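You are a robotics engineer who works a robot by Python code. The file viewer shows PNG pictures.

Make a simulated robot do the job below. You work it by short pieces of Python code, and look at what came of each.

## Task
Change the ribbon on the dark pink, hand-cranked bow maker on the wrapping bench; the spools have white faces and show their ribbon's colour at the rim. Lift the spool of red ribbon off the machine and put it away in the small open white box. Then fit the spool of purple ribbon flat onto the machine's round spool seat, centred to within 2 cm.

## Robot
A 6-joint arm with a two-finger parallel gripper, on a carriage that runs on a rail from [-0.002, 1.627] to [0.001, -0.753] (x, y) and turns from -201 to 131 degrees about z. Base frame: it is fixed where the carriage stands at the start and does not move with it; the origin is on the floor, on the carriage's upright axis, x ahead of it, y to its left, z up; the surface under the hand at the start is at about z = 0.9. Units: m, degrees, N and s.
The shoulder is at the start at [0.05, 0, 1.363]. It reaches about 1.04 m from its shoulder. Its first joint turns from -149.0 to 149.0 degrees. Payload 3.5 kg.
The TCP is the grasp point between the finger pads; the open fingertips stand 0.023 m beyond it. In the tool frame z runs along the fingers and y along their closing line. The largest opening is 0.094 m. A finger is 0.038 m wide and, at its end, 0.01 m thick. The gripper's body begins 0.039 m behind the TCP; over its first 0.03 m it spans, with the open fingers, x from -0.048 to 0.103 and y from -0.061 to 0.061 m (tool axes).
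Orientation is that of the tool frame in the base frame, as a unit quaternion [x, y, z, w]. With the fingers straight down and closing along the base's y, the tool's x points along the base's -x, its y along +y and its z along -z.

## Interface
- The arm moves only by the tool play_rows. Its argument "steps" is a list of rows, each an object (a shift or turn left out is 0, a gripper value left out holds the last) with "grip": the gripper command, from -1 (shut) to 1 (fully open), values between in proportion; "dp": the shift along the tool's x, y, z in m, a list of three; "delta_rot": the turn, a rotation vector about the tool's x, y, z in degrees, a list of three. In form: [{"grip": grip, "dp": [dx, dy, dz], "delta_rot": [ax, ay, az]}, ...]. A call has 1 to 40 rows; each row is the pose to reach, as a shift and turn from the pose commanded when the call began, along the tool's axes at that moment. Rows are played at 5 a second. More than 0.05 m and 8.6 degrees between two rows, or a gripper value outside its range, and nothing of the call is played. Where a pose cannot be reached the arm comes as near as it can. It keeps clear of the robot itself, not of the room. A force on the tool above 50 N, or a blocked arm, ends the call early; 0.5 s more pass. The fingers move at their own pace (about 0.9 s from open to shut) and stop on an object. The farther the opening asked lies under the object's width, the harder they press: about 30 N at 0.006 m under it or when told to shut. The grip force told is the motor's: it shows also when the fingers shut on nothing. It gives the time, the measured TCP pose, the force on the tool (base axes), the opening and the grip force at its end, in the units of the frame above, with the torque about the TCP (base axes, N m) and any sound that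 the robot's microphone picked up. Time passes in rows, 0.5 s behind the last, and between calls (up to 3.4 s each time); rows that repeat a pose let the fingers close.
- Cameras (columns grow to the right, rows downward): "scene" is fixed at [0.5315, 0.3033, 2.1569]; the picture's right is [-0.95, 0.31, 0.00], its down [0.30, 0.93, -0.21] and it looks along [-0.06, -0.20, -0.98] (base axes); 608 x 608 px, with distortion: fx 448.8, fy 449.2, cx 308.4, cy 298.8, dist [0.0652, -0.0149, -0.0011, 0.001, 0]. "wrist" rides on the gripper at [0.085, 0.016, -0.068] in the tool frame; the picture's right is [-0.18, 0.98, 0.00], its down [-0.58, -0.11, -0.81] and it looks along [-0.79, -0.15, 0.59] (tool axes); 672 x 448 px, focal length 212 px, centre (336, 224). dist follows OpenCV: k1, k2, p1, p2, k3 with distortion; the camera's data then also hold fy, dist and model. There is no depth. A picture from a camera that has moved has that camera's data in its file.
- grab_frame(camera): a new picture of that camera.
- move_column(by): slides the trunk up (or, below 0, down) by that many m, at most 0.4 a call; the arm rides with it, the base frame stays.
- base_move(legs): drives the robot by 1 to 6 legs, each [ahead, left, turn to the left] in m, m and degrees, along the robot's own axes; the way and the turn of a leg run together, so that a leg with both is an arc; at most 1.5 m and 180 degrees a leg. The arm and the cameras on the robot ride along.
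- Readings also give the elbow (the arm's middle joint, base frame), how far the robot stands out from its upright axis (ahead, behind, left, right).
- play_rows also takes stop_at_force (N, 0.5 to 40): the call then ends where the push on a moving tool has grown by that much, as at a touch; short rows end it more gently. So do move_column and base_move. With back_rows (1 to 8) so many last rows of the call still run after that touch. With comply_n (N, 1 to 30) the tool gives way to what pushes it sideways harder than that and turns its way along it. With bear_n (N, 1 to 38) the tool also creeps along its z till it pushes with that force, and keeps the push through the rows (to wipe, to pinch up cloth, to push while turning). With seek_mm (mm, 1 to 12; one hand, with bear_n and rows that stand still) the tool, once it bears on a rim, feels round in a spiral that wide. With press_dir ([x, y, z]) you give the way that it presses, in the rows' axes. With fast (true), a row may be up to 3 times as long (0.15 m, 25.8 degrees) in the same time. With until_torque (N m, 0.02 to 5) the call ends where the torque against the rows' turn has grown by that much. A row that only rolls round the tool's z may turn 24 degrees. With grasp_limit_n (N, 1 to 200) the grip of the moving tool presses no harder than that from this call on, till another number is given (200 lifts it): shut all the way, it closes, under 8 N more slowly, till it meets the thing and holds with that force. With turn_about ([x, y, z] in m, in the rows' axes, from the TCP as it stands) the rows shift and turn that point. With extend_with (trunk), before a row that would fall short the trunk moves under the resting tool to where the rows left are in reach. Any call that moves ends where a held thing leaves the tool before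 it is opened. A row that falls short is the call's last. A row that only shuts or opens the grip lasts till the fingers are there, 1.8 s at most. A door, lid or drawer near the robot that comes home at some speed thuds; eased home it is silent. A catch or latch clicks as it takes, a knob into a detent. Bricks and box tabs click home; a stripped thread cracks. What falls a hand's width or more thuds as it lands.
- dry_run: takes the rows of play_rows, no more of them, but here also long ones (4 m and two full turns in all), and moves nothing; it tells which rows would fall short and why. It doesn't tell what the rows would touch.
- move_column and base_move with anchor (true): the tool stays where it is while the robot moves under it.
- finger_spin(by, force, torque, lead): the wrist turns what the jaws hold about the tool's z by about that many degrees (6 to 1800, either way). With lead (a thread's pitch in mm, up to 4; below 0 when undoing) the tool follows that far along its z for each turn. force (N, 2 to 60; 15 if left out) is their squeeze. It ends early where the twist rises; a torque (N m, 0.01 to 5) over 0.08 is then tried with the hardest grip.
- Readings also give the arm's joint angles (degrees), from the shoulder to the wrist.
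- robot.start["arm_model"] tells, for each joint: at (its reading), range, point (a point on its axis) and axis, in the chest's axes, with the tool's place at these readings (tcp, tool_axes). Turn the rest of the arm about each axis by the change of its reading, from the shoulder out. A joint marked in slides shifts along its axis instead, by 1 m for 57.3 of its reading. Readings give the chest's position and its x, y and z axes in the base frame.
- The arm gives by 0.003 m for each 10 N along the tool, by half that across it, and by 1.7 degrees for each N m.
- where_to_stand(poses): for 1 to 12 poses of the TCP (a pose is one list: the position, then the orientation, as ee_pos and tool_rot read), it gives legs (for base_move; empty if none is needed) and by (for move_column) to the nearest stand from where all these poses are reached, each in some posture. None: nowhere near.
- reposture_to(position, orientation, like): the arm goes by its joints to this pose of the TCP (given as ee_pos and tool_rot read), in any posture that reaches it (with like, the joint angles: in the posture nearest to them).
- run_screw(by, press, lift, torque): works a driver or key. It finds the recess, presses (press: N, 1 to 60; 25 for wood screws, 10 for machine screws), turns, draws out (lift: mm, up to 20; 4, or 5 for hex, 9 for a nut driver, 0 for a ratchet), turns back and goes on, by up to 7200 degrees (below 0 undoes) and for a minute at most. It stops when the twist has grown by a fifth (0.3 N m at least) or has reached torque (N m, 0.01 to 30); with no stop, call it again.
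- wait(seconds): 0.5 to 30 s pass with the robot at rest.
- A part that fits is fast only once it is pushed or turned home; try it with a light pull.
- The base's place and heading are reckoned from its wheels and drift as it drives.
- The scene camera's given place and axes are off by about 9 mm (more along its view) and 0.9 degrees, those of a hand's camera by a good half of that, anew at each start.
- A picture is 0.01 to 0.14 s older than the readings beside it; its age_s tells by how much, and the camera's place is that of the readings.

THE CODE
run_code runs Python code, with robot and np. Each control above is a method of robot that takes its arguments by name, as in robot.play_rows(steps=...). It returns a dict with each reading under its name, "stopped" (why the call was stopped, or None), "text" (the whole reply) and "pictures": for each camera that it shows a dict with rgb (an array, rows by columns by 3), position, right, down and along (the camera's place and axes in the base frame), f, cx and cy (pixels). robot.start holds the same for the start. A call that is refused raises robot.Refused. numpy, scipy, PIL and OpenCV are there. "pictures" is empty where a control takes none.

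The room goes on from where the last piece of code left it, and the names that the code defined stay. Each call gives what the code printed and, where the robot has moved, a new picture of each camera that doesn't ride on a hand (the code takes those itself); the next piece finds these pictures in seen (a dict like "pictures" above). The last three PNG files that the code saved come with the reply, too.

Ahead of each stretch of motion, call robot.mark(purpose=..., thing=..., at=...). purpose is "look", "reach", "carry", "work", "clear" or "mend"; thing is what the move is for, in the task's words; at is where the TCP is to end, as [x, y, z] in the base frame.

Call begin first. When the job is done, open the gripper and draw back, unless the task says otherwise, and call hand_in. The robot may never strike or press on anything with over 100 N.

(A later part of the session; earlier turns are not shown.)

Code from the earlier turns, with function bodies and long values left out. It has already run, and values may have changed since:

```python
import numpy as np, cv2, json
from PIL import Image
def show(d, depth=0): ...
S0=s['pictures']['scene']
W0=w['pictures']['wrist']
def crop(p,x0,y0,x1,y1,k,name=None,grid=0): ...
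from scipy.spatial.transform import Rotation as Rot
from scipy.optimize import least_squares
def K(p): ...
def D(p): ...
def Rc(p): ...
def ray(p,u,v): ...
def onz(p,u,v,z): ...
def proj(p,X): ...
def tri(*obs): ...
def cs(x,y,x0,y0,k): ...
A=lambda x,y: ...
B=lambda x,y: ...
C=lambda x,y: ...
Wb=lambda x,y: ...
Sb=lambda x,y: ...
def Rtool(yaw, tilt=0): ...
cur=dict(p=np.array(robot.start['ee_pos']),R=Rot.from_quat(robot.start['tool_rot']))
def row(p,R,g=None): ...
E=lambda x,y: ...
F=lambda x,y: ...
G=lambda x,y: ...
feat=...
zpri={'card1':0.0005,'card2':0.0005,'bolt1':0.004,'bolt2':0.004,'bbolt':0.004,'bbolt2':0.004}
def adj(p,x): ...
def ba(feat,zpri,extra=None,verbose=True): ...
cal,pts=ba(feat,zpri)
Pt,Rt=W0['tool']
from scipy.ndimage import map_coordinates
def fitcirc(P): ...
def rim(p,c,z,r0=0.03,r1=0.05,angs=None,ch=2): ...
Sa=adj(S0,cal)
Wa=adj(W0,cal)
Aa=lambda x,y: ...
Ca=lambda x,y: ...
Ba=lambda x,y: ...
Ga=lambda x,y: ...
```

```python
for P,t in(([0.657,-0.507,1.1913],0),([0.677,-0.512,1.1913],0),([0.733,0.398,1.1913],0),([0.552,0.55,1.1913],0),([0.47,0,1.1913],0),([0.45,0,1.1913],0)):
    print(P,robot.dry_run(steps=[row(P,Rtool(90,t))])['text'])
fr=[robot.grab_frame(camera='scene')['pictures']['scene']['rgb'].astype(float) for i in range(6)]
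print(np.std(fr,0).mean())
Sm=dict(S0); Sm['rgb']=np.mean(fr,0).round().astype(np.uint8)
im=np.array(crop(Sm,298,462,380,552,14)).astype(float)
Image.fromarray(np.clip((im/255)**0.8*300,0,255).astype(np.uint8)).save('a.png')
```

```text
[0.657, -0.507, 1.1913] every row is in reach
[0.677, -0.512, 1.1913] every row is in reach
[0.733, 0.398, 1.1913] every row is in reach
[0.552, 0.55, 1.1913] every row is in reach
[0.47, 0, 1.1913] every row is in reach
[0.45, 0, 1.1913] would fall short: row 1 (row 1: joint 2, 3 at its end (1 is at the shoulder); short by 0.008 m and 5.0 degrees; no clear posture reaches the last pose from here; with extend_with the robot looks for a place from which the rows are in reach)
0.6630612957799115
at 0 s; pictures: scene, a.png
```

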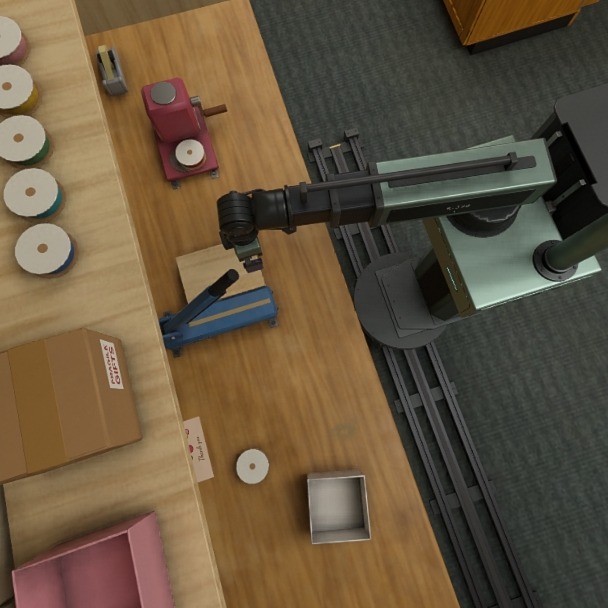

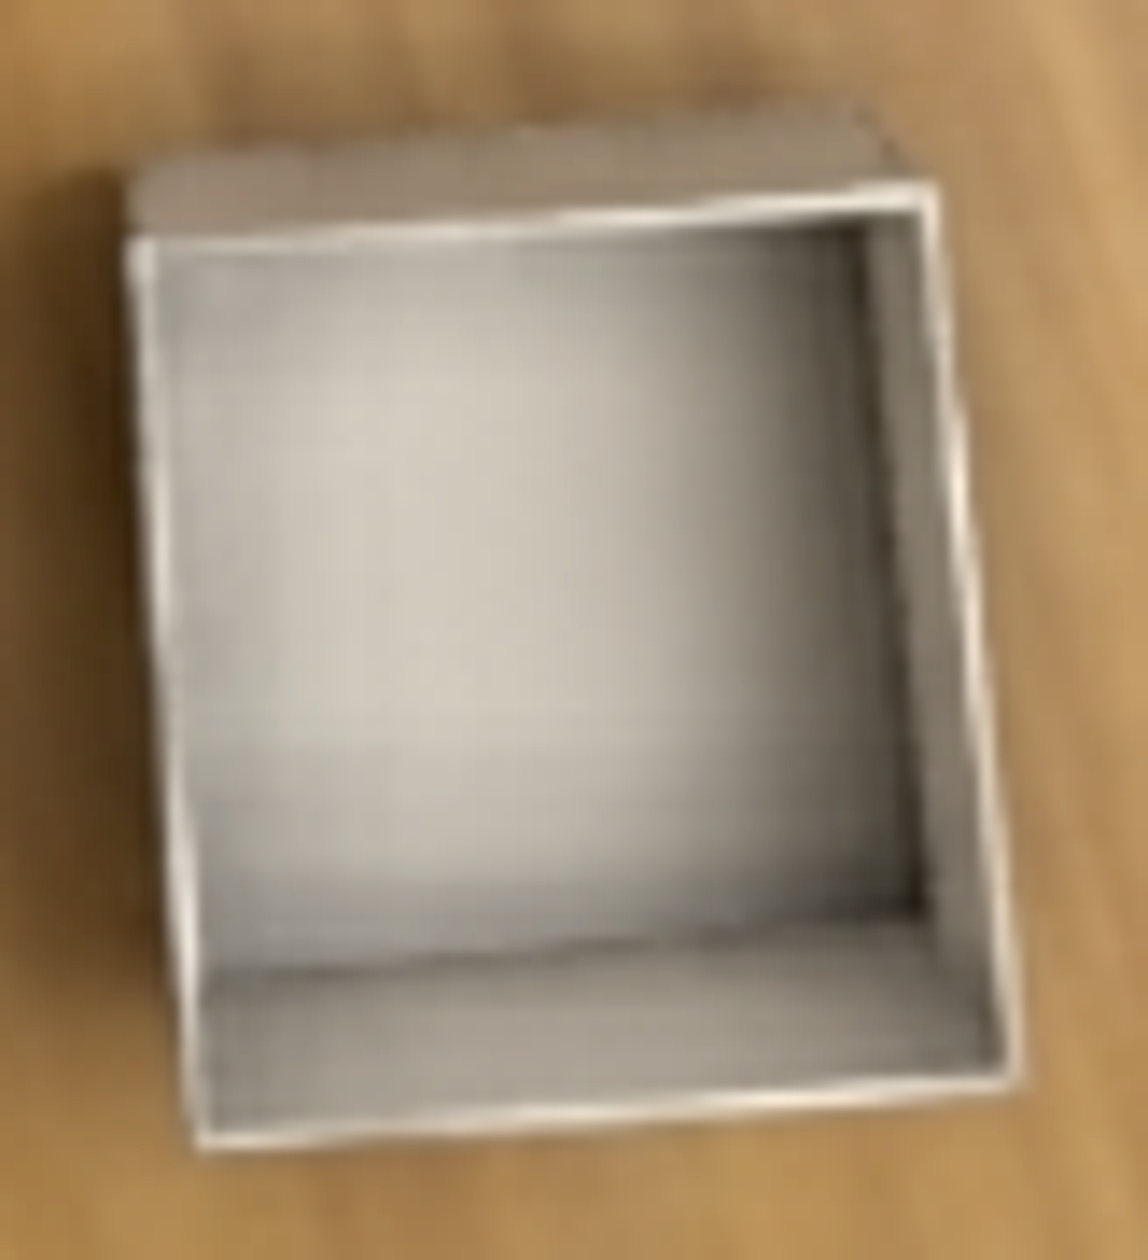

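```python
H=lambda x,y:cs(x,y,298,462,14)
def boxpt(b,sx,sy,z,inset):
    c,s_=np.cos(b[2]),np.sin(b[2]); u=sx*(b[3]/2-inset); v=sy*(b[4]/2-inset)
    return np.array([b[0]+c*u-s_*v,b[1]+s_*u+c*v,z])
zb=cal[12]
def rb(b):
    r=[]
    for (sx,sy),q in {(1,-1):H(140,248),(-1,-1):H(928,195),(-1,1):H(1013,1078),(1,1):H(203,1141)}.items():
        r+=list(proj(Sa,boxpt(b,sx,sy,zb+b[5],0.0012))[0]-q)
    for (sx,sy),q in {(1,-1):H(130,165),(-1,-1):H(865,103)}.items():
        r+=list(proj(Sa,boxpt(b,sx,sy,zb,0))[0]-q)
    r+=list(proj(Sa,boxpt(b,-1,1,zb+0.003,0.0025))[0]-H(930,915))
    r+=[proj(Sa,boxpt(b,1,1,zb+0.003,0.0025))[0][1]-H(200,978)[1]]
    return r
o=least_squares(rb,[0.55,0.55,-0.25,0.14,0.14,0.07],x_scale=0.01); box=o.x; print(box,np.degrees(box[2]),np.round(o.fun,2))
```

```text
[ 0.5528  0.5459 -0.2377  0.1378  0.1389  0.0987] -13.618563795718625 [-0.22  0.38 -0.61 -0.16 -0.17  0.07 -0.25  0.08  0.51 -0.3   0.25  0.08
  0.59  0.13 -0.31]
at 0 s; pictures: none, as the robot has not moved
```

```python
from scipy.spatial.transform import Slerp
from scipy.interpolate import CubicSpline
def rd(r):
    print({k:r.get(k) for k in('stopped','clock','ee_pos','tool_rot','wrist_force','moment','width','gripper_force','joint angles','robot x, y, heading')})
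    ex=[l for l in r['text'].split('\n') if l.split(':')[0] not in r]
    if ex: print(ex)
    global last; last=r; return r
def ease(n):
    t=np.arange(1,n+1)/n; return 0.5-0.5*np.cos(np.pi*t)
def play(poses,grips=None,**kw):
    rows=[row(p,R,None if grips is None else grips[i]) for i,(p,R) in enumerate(poses)]
    r=rd(robot.play_rows(steps=rows,**kw))
    if r['stopped']: cur['p']=np.array(r['ee_pos']); cur['R']=Rot.from_quat(r['tool_rot'])
    else: cur['p']=np.array(poses[-1][0],float); cur['R']=poses[-1][1]
    return r
def line(p,R,n):
    sl=Slerp([0,1],Rot.concatenate([cur['R'],R])); p=np.array(p,float)
    return [(cur['p']+(p-cur['p'])*e,sl(min(e,1))) for e in ease(n)]
def column(by,**kw):
    r=rd(robot.move_column(by=float(by),**kw))
    cur['p']=cur['p']+[0,0,by]
    if r['stopped']: cur['p'][2]=r['ee_pos'][2]
    return r
def wrist():
    p=robot.grab_frame(camera='wrist')['pictures']['wrist']
    p['tool']=(np.array(last['ee_pos']),Rot.from_quat(last['tool_rot'])); return p
def save(p,name,k=2):
    Image.fromarray(p['rgb']).resize((p['rgb'].shape[1]*k,p['rgb'].shape[0]*k),Image.LANCZOS).save(name)
robot.mark(purpose='reach',thing='spool of red ribbon',at=[0.657,-0.498,0.953])
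play(line([0.657,-0.498,cur['p'][2]],Rtool(90),18))
W1=wrist(); save(W1,'a.png')
S1=robot.grab_frame(camera='scene')['pictures']['scene']
crop(S1,100,20,260,200,7,'b.png')
```

```text
{'stopped': None, 'clock': 4.1, 'ee_pos': [0.6595, -0.499, 1.1907], 'tool_rot': [0.706, 0.708, 0.001, 0.0], 'wrist_force': [0.2, -0.4, -0.2], 'moment': [0.01, -0.01, -0.03], 'width': 0.094, 'gripper_force': 0.0, 'joint angles': [39.4, 0.0, 11.1, 11.1, 0.1, -90.1, 50.4], 'robot x, y, heading': [-0.0013, 0.0018, -0.2]}
at 4 s; pictures: scene, a.png, b.png
```

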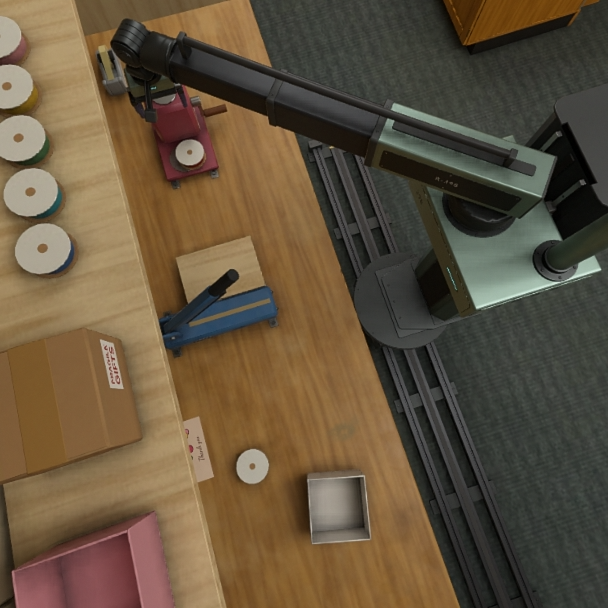

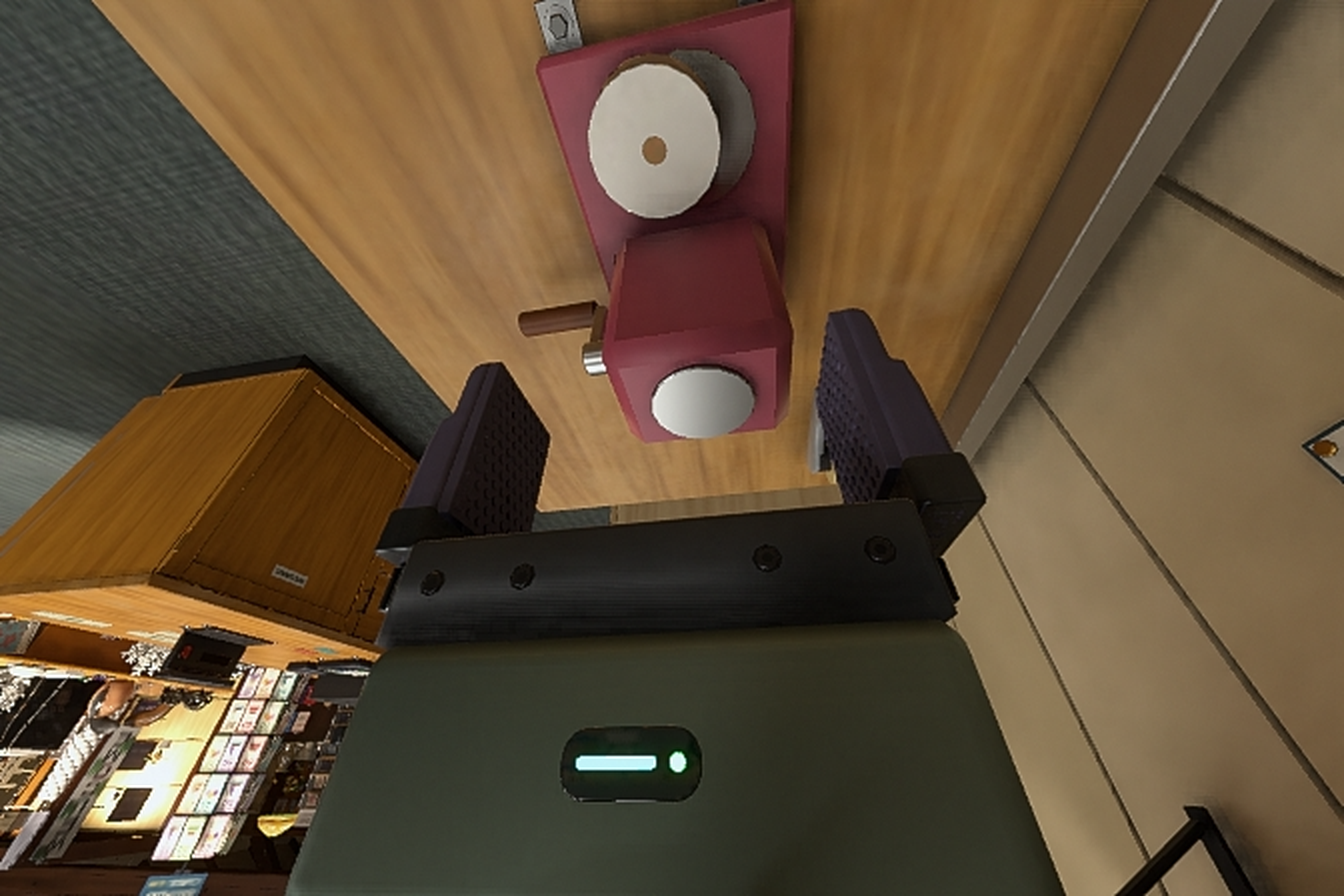

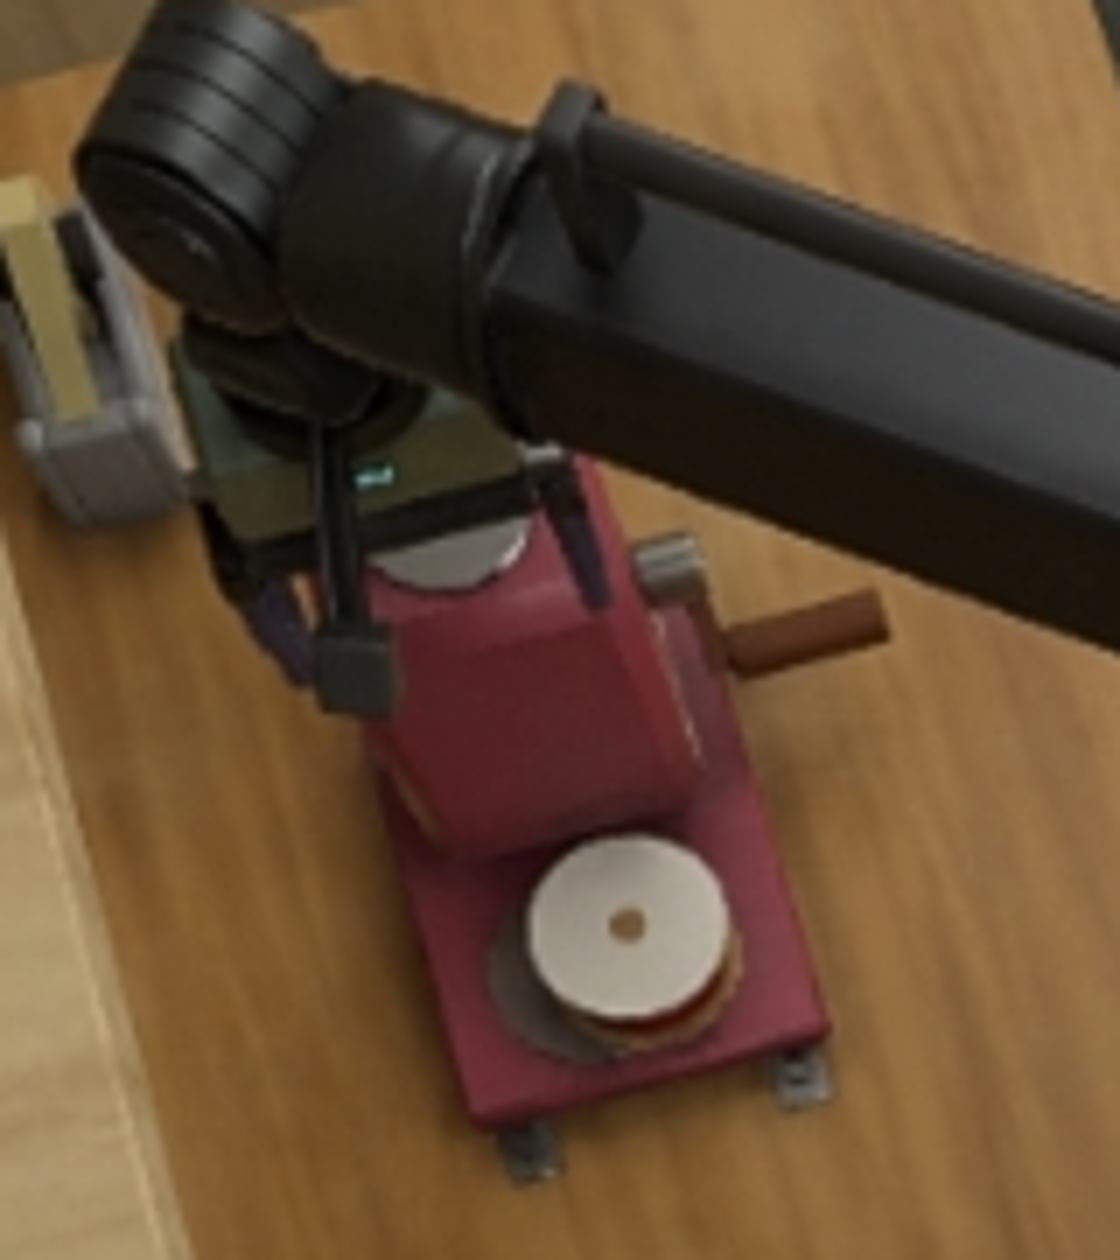

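```python
crop(W1,245,0,415,230,6,'a.png')
```

```text
at 4 s; pictures: a.png
```

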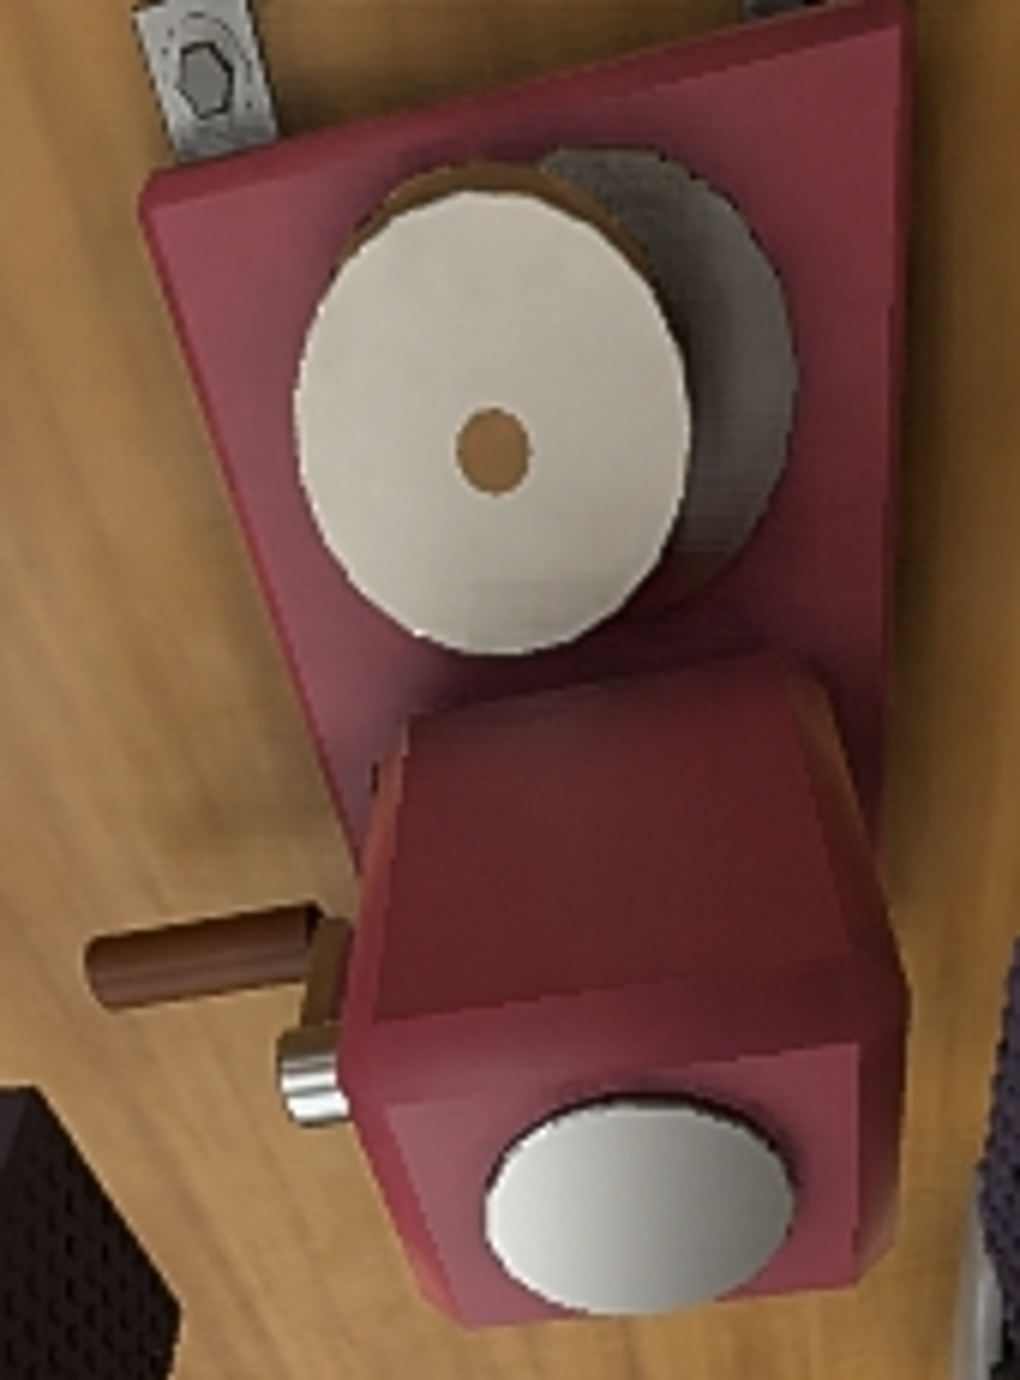

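```python
I=lambda x,y:(W1,*cs(x,y,245,0,6))
feat['red'].append(I(494,451)); feat['bolt1'].append(I(206,80)); feat['hous'].append(I(373,1023))
feat['htop']=[A(160,360),I(857,1043)]
feat['plate1']=[C(715,170),I(152,210)]
feat['hous2']=[A(178,420),I(850,953)]
cal,pts=ba(feat,zpri)
Sa=adj(S0,cal); Wa=adj(W0,cal); W1a=adj(W1,cal)
for p in(Sa,Wa,W1a): print(fitcirc(rim(p,pts['red'],pts['red'][2])[0]))
Ia=lambda x,y:(W1a,*cs(x,y,245,0,6))
for z in(0.915,0.92,0.925):
    print('seat',z,fitcirc([onz(*Ia(x,y),z) for x,y in[(545,157),(600,147),(660,155),(740,212),(783,295),(797,380),(785,460),(745,535)]]))
    print('flange',z,fitcirc([onz(*Ia(x,y),z) for x,y in[(362,222),(410,180),(480,161),(545,170),(610,208),(655,265)]]))
```

```text
cost 6.617456296586303 scene [ 0.001  -0.0028 -0.0003] [-1.1055  0.0567 -0.0932] wrist [ 0.0075  0.0021 -0.0012] [-0.2805  0.2288  0.1472] bench 0.8923689310677831 0.005114911735870893
red [ 0.6468 -0.5054  0.9469] [0.0019 0.002  0.0052] [[0.2, 0.0], [0.2, 0.1], [-0.1, 0.1]]
purple [0.7251 0.3994 0.9201] [0.0045 0.0052 0.0052] [[0.1, 0.0], [-0.0, 0.0]]
bolt1 [ 0.5988 -0.4464  0.8964] [0.0016 0.0014 0.0051] [[0.2, 0.2], [-0.4, -0.0], [0.3, -0.2]]
bolt2 [ 0.7199 -0.4491  0.8961] [0.0026 0.003  0.0054] [[0.3, -0.5], [0.3, 0.1]]
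hous [ 0.6104 -0.5659  1.052 ] [0.0019 0.0023 0.0046] [[-0.3, 0.1], [0.0, -0.1], [-0.1, 0.1]]
board [ 0.7709 -0.2062  0.9373] [0.0034 0.0027 0.0059] [[-0.0, -0.2], [0.1, -0.0]]
card1 [0.832  0.2356 0.8926] [0.0045 0.0044 0.0053] [[-0.1, -0.1], [0.1, -0.0]]
card2 [0.8333 0.3946 0.893 ] [0.0051 0.0053 0.0053] [[0.1, 0.1], [-0.1, 0.1]]
bbolt [0.5648 0.0532 0.897 ] [0.0025 0.0028 0.0054] [[-0.3, 0.2], [-0.1, -0.1]]
bbolt2 [ 0.843  -0.066   0.8958] [0.0038 0.003  0.0054] [[0.3, 0.1], [-0.1, 0.3]]
strip1 [ 0.5539 -0.0042  0.9365] [0.0023 0.0024 0.0064] [[-0.1, -0.0], [0.0, -0.0]]
strip2 [ 0.783  -0.0063  0.9407] [0.0037 0.003  0.0055] [[-0.2, -0.2], [0.1, -0.1]]
handle [ 0.6063 -0.      1.2521] [0.0025 0.0026 0.0036] [[0.1, 0.1], [-0.0, 0.0]]
htop [ 0.7118 -0.6124  1.026 ] [0.0056 0.0303 0.0351] [[-0.2, 0.0], [-0.1, -0.0]]
plate1 [ 0.5836 -0.4607  0.914 ] [0.0015 0.0015 0.0052] [[-0.1, -0.0], [0.1, -0.1]]
hous2 [ 0.7013 -0.5391  1.0878] [0.0172 0.0883 0.114 ] [[-0.0, 0.0], [-0.0, 0.0]]
(array([ 0.6469, -0.5052,  0.0422]), np.float64(0.0004970359347811178))
(array([ 0.6462, -0.5048,  0.0424]), np.float64(0.0006495566980782198))
(array([ 0.6468, -0.5055,  0.0416]), np.float64(0.00023133823800559718))
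seat 0.915 (array([ 0.669 , -0.5123,  0.045 ]), np.float64(0.00018762491685037175))
flange 0.915 (array([ 0.6462, -0.5089,  0.0438]), np.float64(0.00011788801617342262))
seat 0.92 (array([ 0.6691, -0.5108,  0.0443]), np.float64(0.00018490721767247897))
flange 0.92 (array([ 0.6467, -0.5075,  0.0431]), np.float64(0.00011618216751291284))
seat 0.925 (array([ 0.6692, -0.5093,  0.0437]), np.float64(0.00018218988379964138))
flange 0.925 (array([ 0.6471, -0.506 ,  0.0425]), np.float64(0.00011447645897753177))
at 4 s; pictures: none, as the robot has not moved
```

```python
Pt,Rt=W0['tool']
for sx in (-1,1):
  for sy in (-1,1):
    print(sx,sy,(proj(adj(W0,cal),Pt+Rt.apply([sx*0.019,sy*0.047,0.023]))[0]+.5-[200,0])*5)
print('black box on hand',[(z,onz(*Ga(x,y),z)-Pt) for z in(1.24,1.28,1.31) for x,y in[(487,365),(530,487)]])
cur['p']=np.array(last['ee_pos'])
column(-0.19)
W2=wrist(); save(W2,'a.png')
S2=robot.grab_frame(camera='scene')['pictures']['scene']
crop(S2,110,50,260,200,7,'b.png')
```

```text
-1 -1 [ 388.6924 1118.0936]
-1 1 [1058.6432 1038.0854]
1 -1 [257.535  926.7525]
1 1 [1093.1114  800.9013]
black box on hand [(1.24, array([ 0.0491, -0.025 ,  0.0487])), (1.24, array([0.0473, 0.0173, 0.0487])), (1.28, array([ 0.0458, -0.0072,  0.0887])), (1.28, array([0.0441, 0.0332, 0.0887])), (1.31, array([0.0433, 0.0061, 0.1187])), (1.31, array([0.0417, 0.0452, 0.1187]))]
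{'stopped': None, 'clock': 6.7, 'ee_pos': [0.6581, -0.499, 1.0005], 'tool_rot': [0.705, 0.709, 0.001, 0.0], 'wrist_force': [0.2, -0.2, -0.5], 'moment': [-0.04, 0.02, -0.05], 'width': 0.094, 'gripper_force': 0.0, 'joint angles': [39.4, 0.0, 11.1, 11.0, 0.1, -90.1, 50.4], 'robot x, y, heading': [-0.0013, 0.0018, -0.2]}
at 7 s; pictures: scene, a.png, b.png
```

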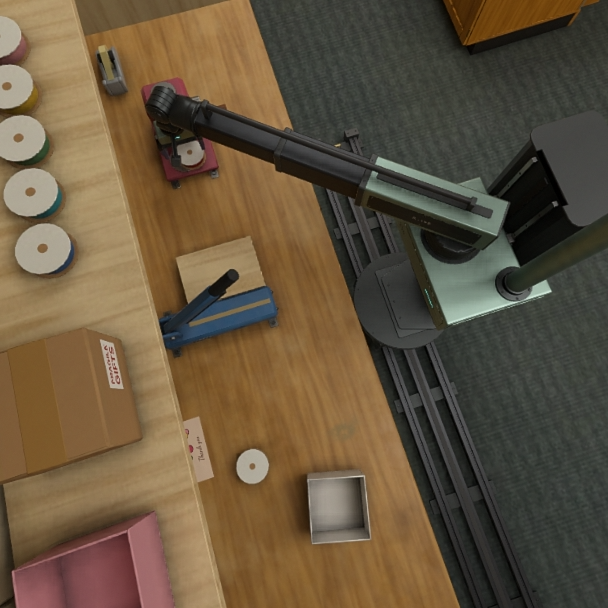

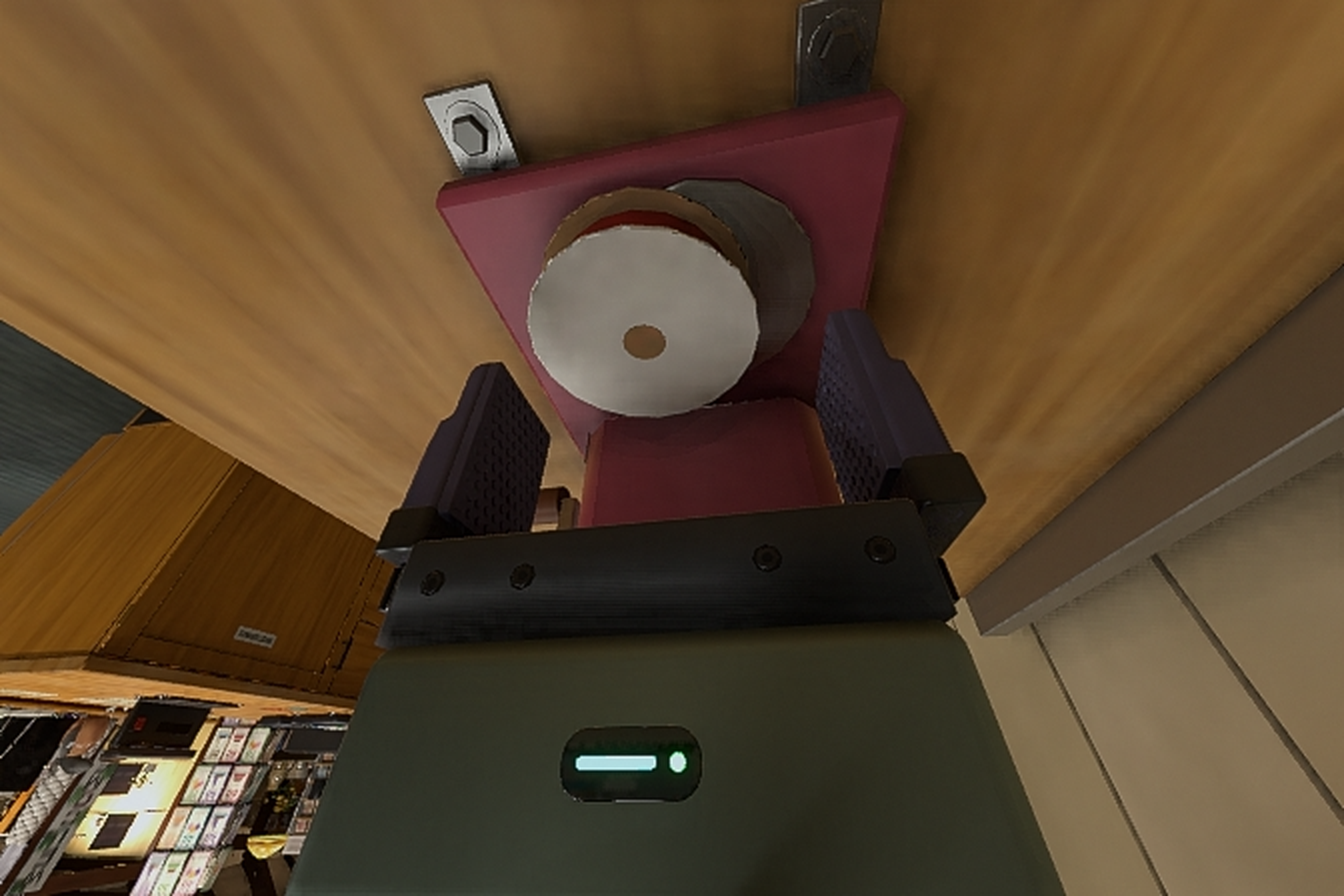

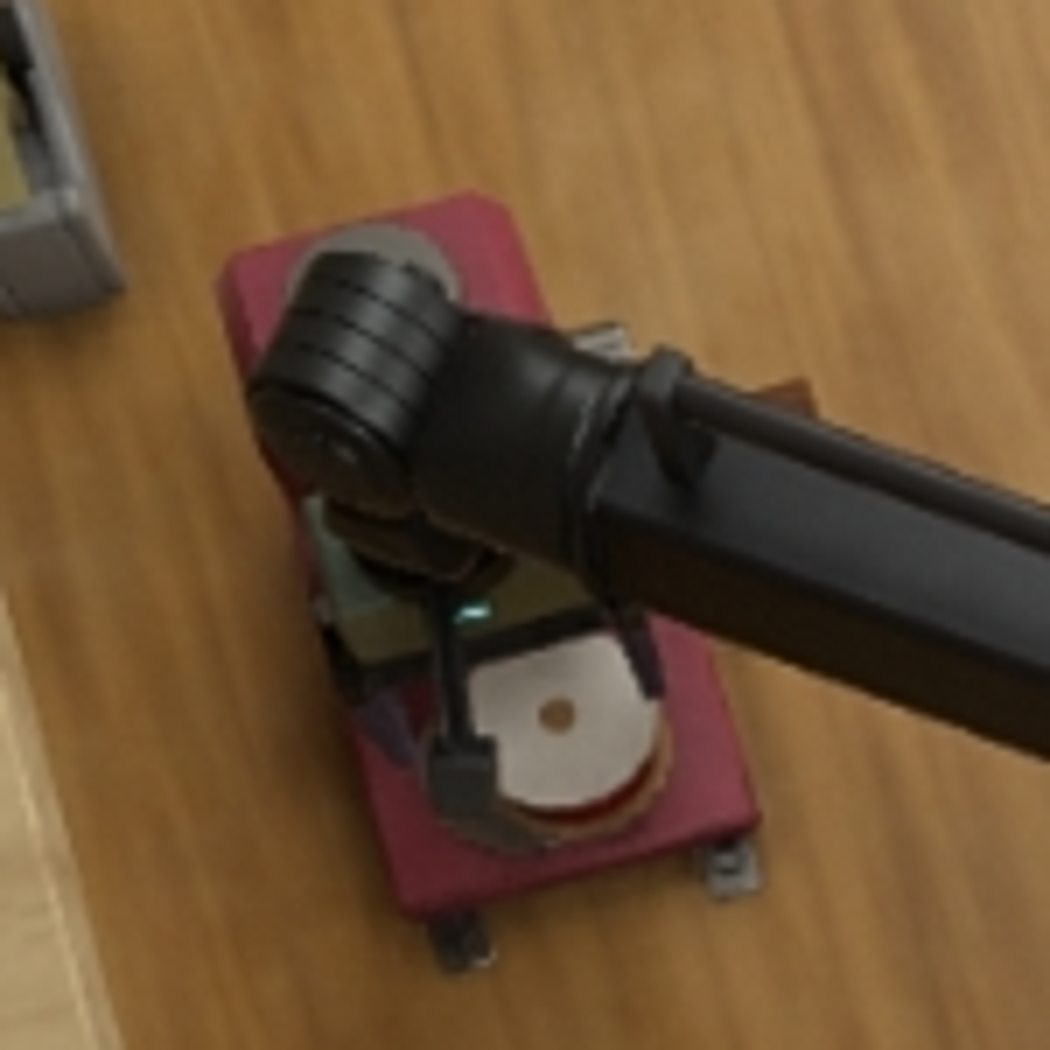

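```python
J=lambda x,y:(W2,*cs(x,y,0,0,2))
feat['red'].append(J(644.5,342)); feat['bolt1'].append(J(469,134)); feat['bolt2'].append(J(838,42)); feat['plate1'].append(J(440,208))
feat['plate2']=[I(899,25),J(898,113)]
feat['tab1']=[I(134,8),J(423,96)]
for n in('hous2','htop'): feat.pop(n)
def fing(x):
    q=adj(W0,x); Pt,Rt=W0['tool']; r=[]
    for X,uv in (([0.019,-0.047,0.023],E(250,905)),([-0.019,-0.047,0.023],E(375,1095)),([0.019,0.047,0.023],E(1078,776))):
        r+=list((proj(q,Pt+Rt.apply(X))[0]-uv[1:])/3)
    return np.array(r)
cal,pts=ba(feat,zpri,fing); print(fing(cal)*3)
Sa=adj(S0,cal); Wa=adj(W0,cal); W1a=adj(W1,cal); W2a=adj(W2,cal)
for p in(Sa,Wa,W1a,W2a): print(fitcirc(rim(p,pts['red'],pts['red'][2])[0]))
Ja=lambda x,y:(W2a,*cs(x,y,0,0,2))
for z in(0.915,0.92,0.925):
    print('seat',z,fitcirc([onz(*Ia(x,y),z) for x,y in[(545,157),(600,147),(660,155),(740,212),(783,295),(797,380),(785,460),(745,535)]]),fitcirc([onz(*Ja(x,y),z) for x,y in[(668,188),(705,178),(742,181),(785,206),(810,245),(815,280),(806,315),(778,352)]]))
    print('flange',z,fitcirc([onz(*Ja(x,y),z) for x,y in[(543,257),(560,222),(595,196),(632,187),(675,192),(720,218),(745,255)]]))
```

```text
cost 13.994711230301228 scene [ 0.0032 -0.0041 -0.0011] [-1.0916  0.2481  0.0993] wrist [ 0.0049  0.0027 -0.004 ] [-0.266   0.7608  0.0443] bench 0.8941910863923701 0.0025522668449082567
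red [ 0.6479 -0.5058  0.9469] [0.0009 0.0014 0.0022] [[-0.0, -0.1], [0.2, 0.0], [0.3, 0.1], [-0.2, 0.0]]
purple [0.7226 0.3987 0.9217] [0.0036 0.0032 0.0031] [[-0.1, -0.0], [0.0, -0.0]]
bolt1 [ 0.5987 -0.4457  0.8985] [0.0008 0.001  0.0022] [[0.2, 0.1], [-0.6, 0.1], [-0.3, -0.2], [0.3, -0.1]]
bolt2 [ 0.7203 -0.4445  0.899 ] [0.0012 0.0015 0.0028] [[0.3, 0.2], [1.4, 0.7], [-0.2, 0.2]]
hous [ 0.6119 -0.5658  1.0535] [0.0011 0.0018 0.0022] [[-0.6, -0.3], [-0.4, -0.1], [0.2, -0.6]]
board [ 0.7701 -0.2049  0.938 ] [0.0027 0.0022 0.004 ] [[-0.0, -0.0], [0.0, -0.0]]
card1 [0.8292 0.2356 0.8939] [0.0035 0.0025 0.0029] [[-0.1, -0.2], [0.2, 0.1]]
card2 [0.8302 0.3941 0.8941] [0.0039 0.0031 0.0029] [[0.1, -0.1], [0.0, 0.2]]
bbolt [0.5637 0.0537 0.8993] [0.0019 0.0015 0.0031] [[-0.2, 0.5], [-0.2, -0.2]]
bbolt2 [ 0.8408 -0.0649  0.8972] [0.0029 0.002  0.0031] [[0.5, 0.1], [-0.1, 0.5]]
strip1 [ 0.5528 -0.0038  0.9406] [0.0019 0.0013 0.0048] [[-0.1, -0.0], [0.0, -0.0]]
strip2 [ 0.7814 -0.0054  0.9419] [0.0029 0.0018 0.0036] [[-0.1, -0.1], [0.1, -0.1]]
handle [ 0.6063 -0.0002  1.2537] [0.0023 0.0015 0.0017] [[-0.0, -0.0], [0.0, -0.0]]
plate1 [ 0.5839 -0.4602  0.9154] [0.0008 0.001  0.0021] [[-0.1, -0.0], [-0.1, -0.2], [0.1, 0.1]]
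plate2 [ 0.7364 -0.461   0.9141] [0.0014 0.0017 0.0036] [[0.4, -0.4], [-0.2, 0.2]]
tab1 [ 0.5884 -0.4339  0.8962] [0.0016 0.001  0.0037] [[0.0, 0.0], [-0.0, -0.0]]
[-0.4785 -0.3291  0.9836  1.268   0.907  -0.0066]
(array([ 0.6476, -0.5049,  0.0421]), np.float64(0.0005041567453764798))
(array([ 0.6473, -0.5056,  0.0424]), np.float64(0.0005279462841593563))
(array([ 0.6474, -0.5058,  0.0417]), np.float64(0.00021919020775400572))
(array([ 0.648 , -0.5058,  0.0418]), np.float64(0.0004212024712126909))
seat 0.915 (array([ 0.6698, -0.5123,  0.0451]), np.float64(0.00019091613676746352)) (array([ 0.6697, -0.5138,  0.0465]), np.float64(0.0003612832883683593))
flange 0.915 (array([ 0.6469, -0.509 ,  0.0434]), np.float64(5.923968484932789e-05))
seat 0.92 (array([ 0.6699, -0.5108,  0.0444]), np.float64(0.00018817435109866063)) (array([ 0.6699, -0.5105,  0.045 ]), np.float64(0.0003494126476615281))
flange 0.92 (array([ 0.6478, -0.5058,  0.042 ]), np.float64(5.736782758103976e-05))
seat 0.925 (array([ 0.67  , -0.5093,  0.0438]), np.float64(0.00018543287503248592)) (array([ 0.6702, -0.5071,  0.0435]), np.float64(0.0003375968427824594))
flange 0.925 (array([ 0.6488, -0.5026,  0.0406]), np.float64(5.549597539557569e-05))
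at 7 s; pictures: none, as the robot has not moved
```

```python
cur['p']=np.array(last['ee_pos'])
robot.mark(purpose='reach',thing='spool of red ribbon',at=[0.648,-0.4995,0.953])
play(line([0.648,-0.4995,cur['p'][2]],cur['R'],3))
column(0.953-last['ee_pos'][2],stop_at_force=6)
W3=wrist(); save(W3,'a.png')
W3a=adj(W3,cal); print(fitcirc(rim(W3a,pts['red'],pts['red'][2],angs=np.arange(20,160,5))[0]))
```

```text
{'stopped': None, 'clock': 7.6, 'ee_pos': [0.648, -0.4997, 1.0013], 'tool_rot': [0.705, 0.709, 0.001, 0.0], 'wrist_force': [0.2, -0.5, -0.9], 'moment': [0.01, -0.01, -0.03], 'width': 0.094, 'gripper_force': 0.1, 'joint angles': [39.9, 0.0, 10.9, 10.8, 0.1, -90.1, 49.8], 'robot x, y, heading': [-0.0013, 0.0018, -0.2]}
{'stopped': None, 'clock': 11.2, 'ee_pos': [0.6473, -0.4998, 0.9518], 'tool_rot': [0.705, 0.709, 0.001, 0.0], 'wrist_force': [-0.5, 0.6, 0.8], 'moment': [0.01, -0.01, 0.02], 'width': 0.094, 'gripper_force': 0.1, 'joint angles': [39.9, 0.0, 10.9, 10.8, 0.1, -90.1, 49.8], 'robot x, y, heading': [-0.0013, 0.0018, -0.2]}
(array([ 0.6479, -0.5057,  0.0412]), np.float64(0.0004767898023958638))
at 11 s; pictures: scene, a.png
```

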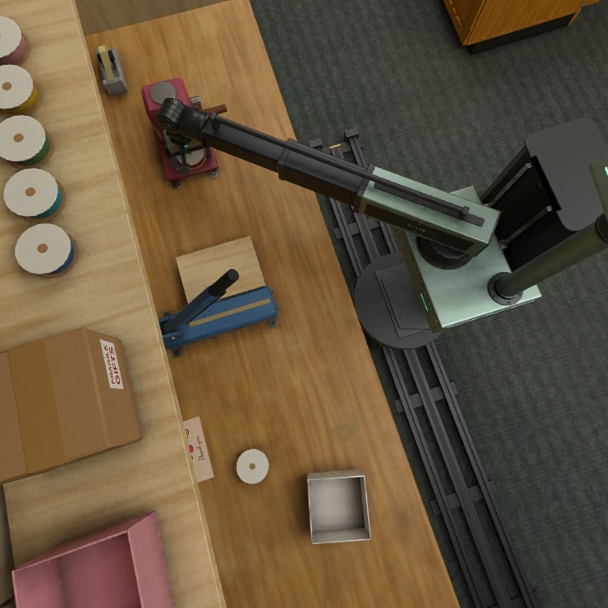

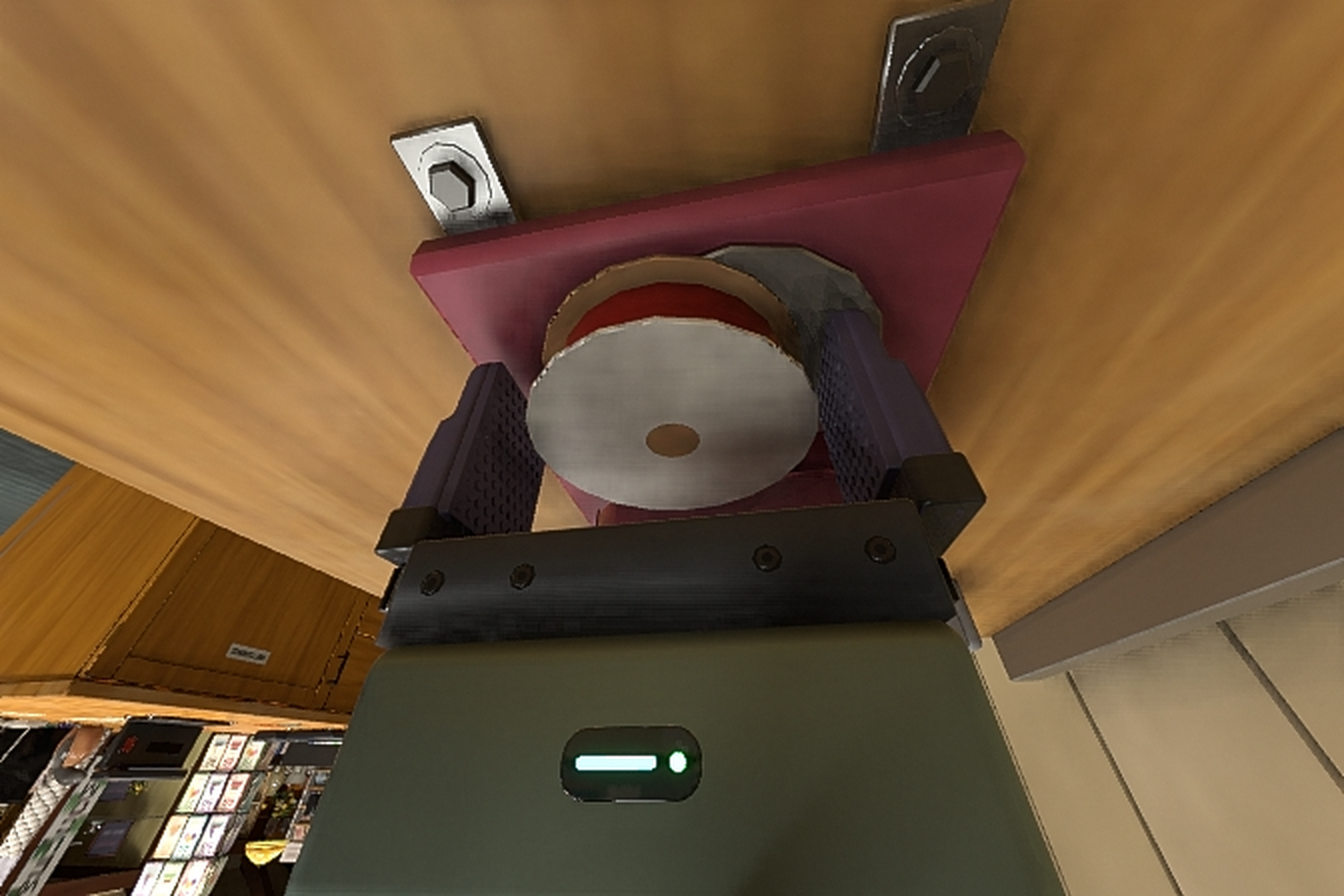

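```python
cur['p']=np.array(last['ee_pos'])
play([(cur['p'],cur['R'])],[-1],grasp_limit_n=18)
W4=wrist(); save(W4,'a.png')
```

```text
{'stopped': None, 'clock': 12.1, 'ee_pos': [0.6472, -0.4999, 0.9519], 'tool_rot': [0.705, 0.709, 0.001, 0.0], 'wrist_force': [0.5, -0.7, 0.6], 'moment': [-0.02, 0.0, 0.0], 'width': 0.0826, 'gripper_force': 13.7, 'joint angles': [39.9, 0.0, 10.9, 10.8, 0.0, -90.1, 49.8], 'robot x, y, heading': [-0.0013, 0.0018, -0.2]}
at 12 s; pictures: scene, a.png
```

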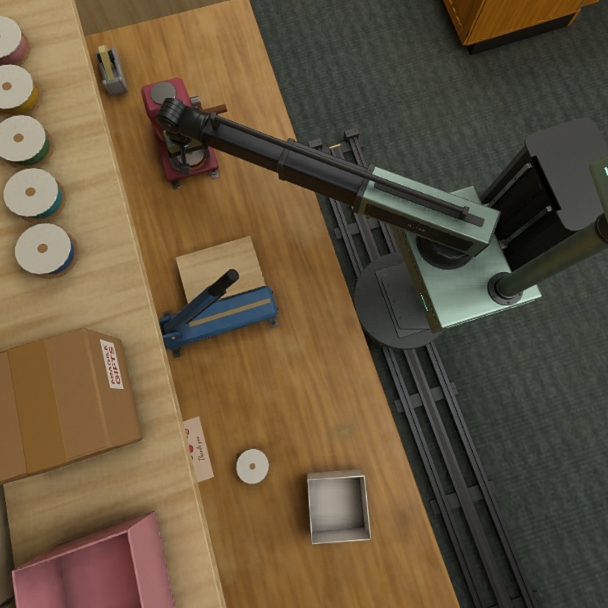

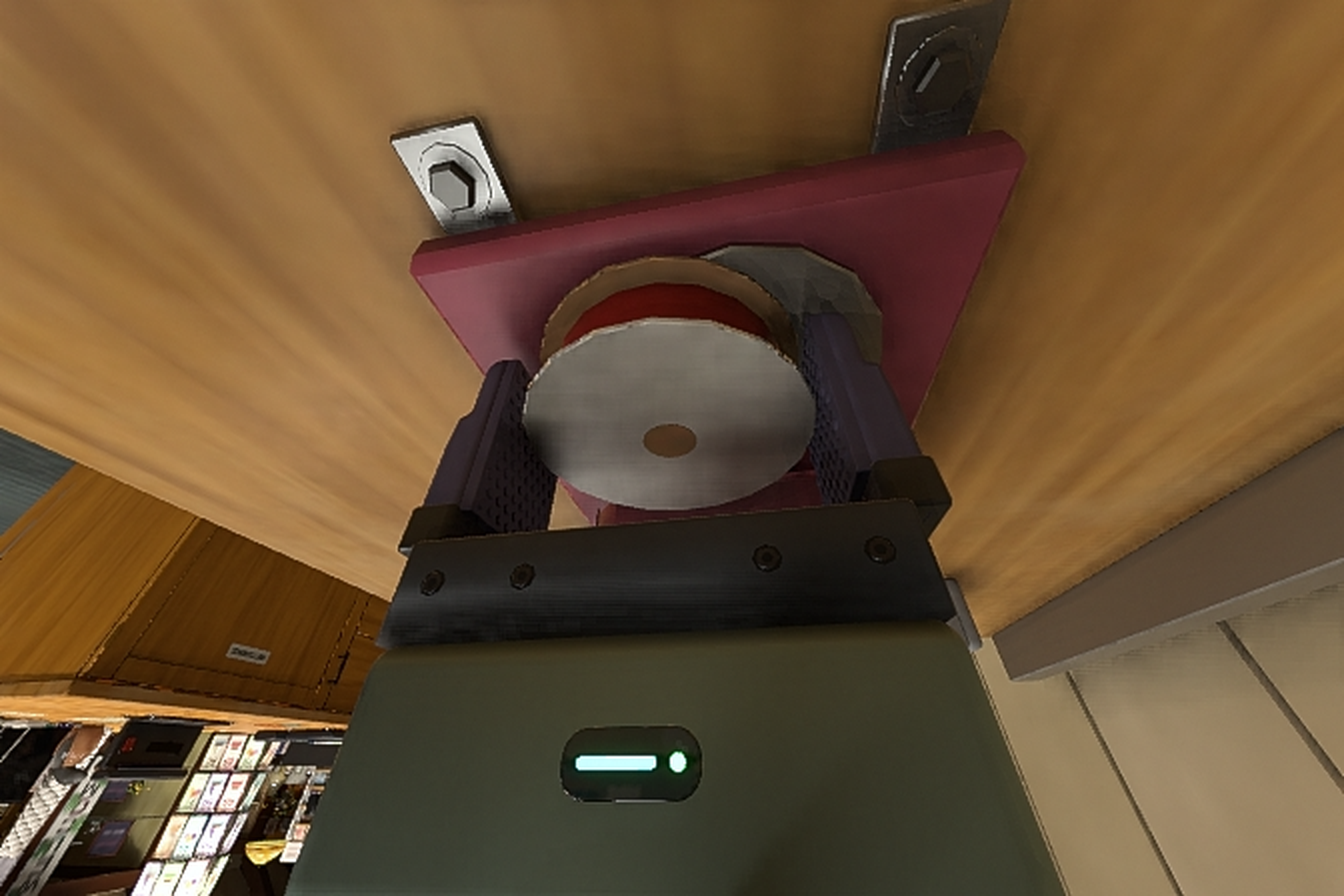

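```python
Lq=lambda x,y:(W3,*cs(x,y,0,0,2))
feat['red'].append(Lq(673,441)); feat['bolt1'].append(Lq(449,185)); feat['plate1'].append(Lq(413,276)); feat['plate2'].append(Lq(1019,168)); feat['tab1'].append(Lq(391,138))
cal,pts=ba(feat,zpri,fing,verbose=False); print(cal,pts['red'],pts['purple'])
Sa=adj(S0,cal); zb=cal[12]
o=least_squares(rb,[0.55,0.55,-0.25,0.14,0.14,0.07],x_scale=0.01); box=o.x; print(box,np.degrees(box[2]))
robot.mark(purpose='carry',thing='spool of red ribbon',at=[float(box[0]),float(box[1])+0.012,0.932])
column(0.12)
W5=wrist(); save(W5,'a.png')
```

```text
[ 0.0024 -0.0031 -0.0035 -0.021   0.0046  0.0035  0.0061  0.0027 -0.0045
 -0.0034  0.0104 -0.0013  0.8968] [ 0.6481 -0.5047  0.9491] [0.7206 0.3972 0.9235]
[ 0.5417  0.544  -0.2371  0.1373  0.1381  0.0986] -13.584894032981632
{'stopped': None, 'clock': 14.0, 'ee_pos': [0.6475, -0.4994, 1.0726], 'tool_rot': [0.705, 0.709, 0.0, 0.0], 'wrist_force': [-0.5, -0.1, -0.7], 'moment': [-0.04, 0.01, 0.01], 'width': 0.0825, 'gripper_force': 17.8, 'joint angles': [39.9, 0.0, 10.9, 10.8, 0.0, -90.1, 49.8], 'robot x, y, heading': [-0.0013, 0.0018, -0.2]}
at 14 s; pictures: scene, a.png
```

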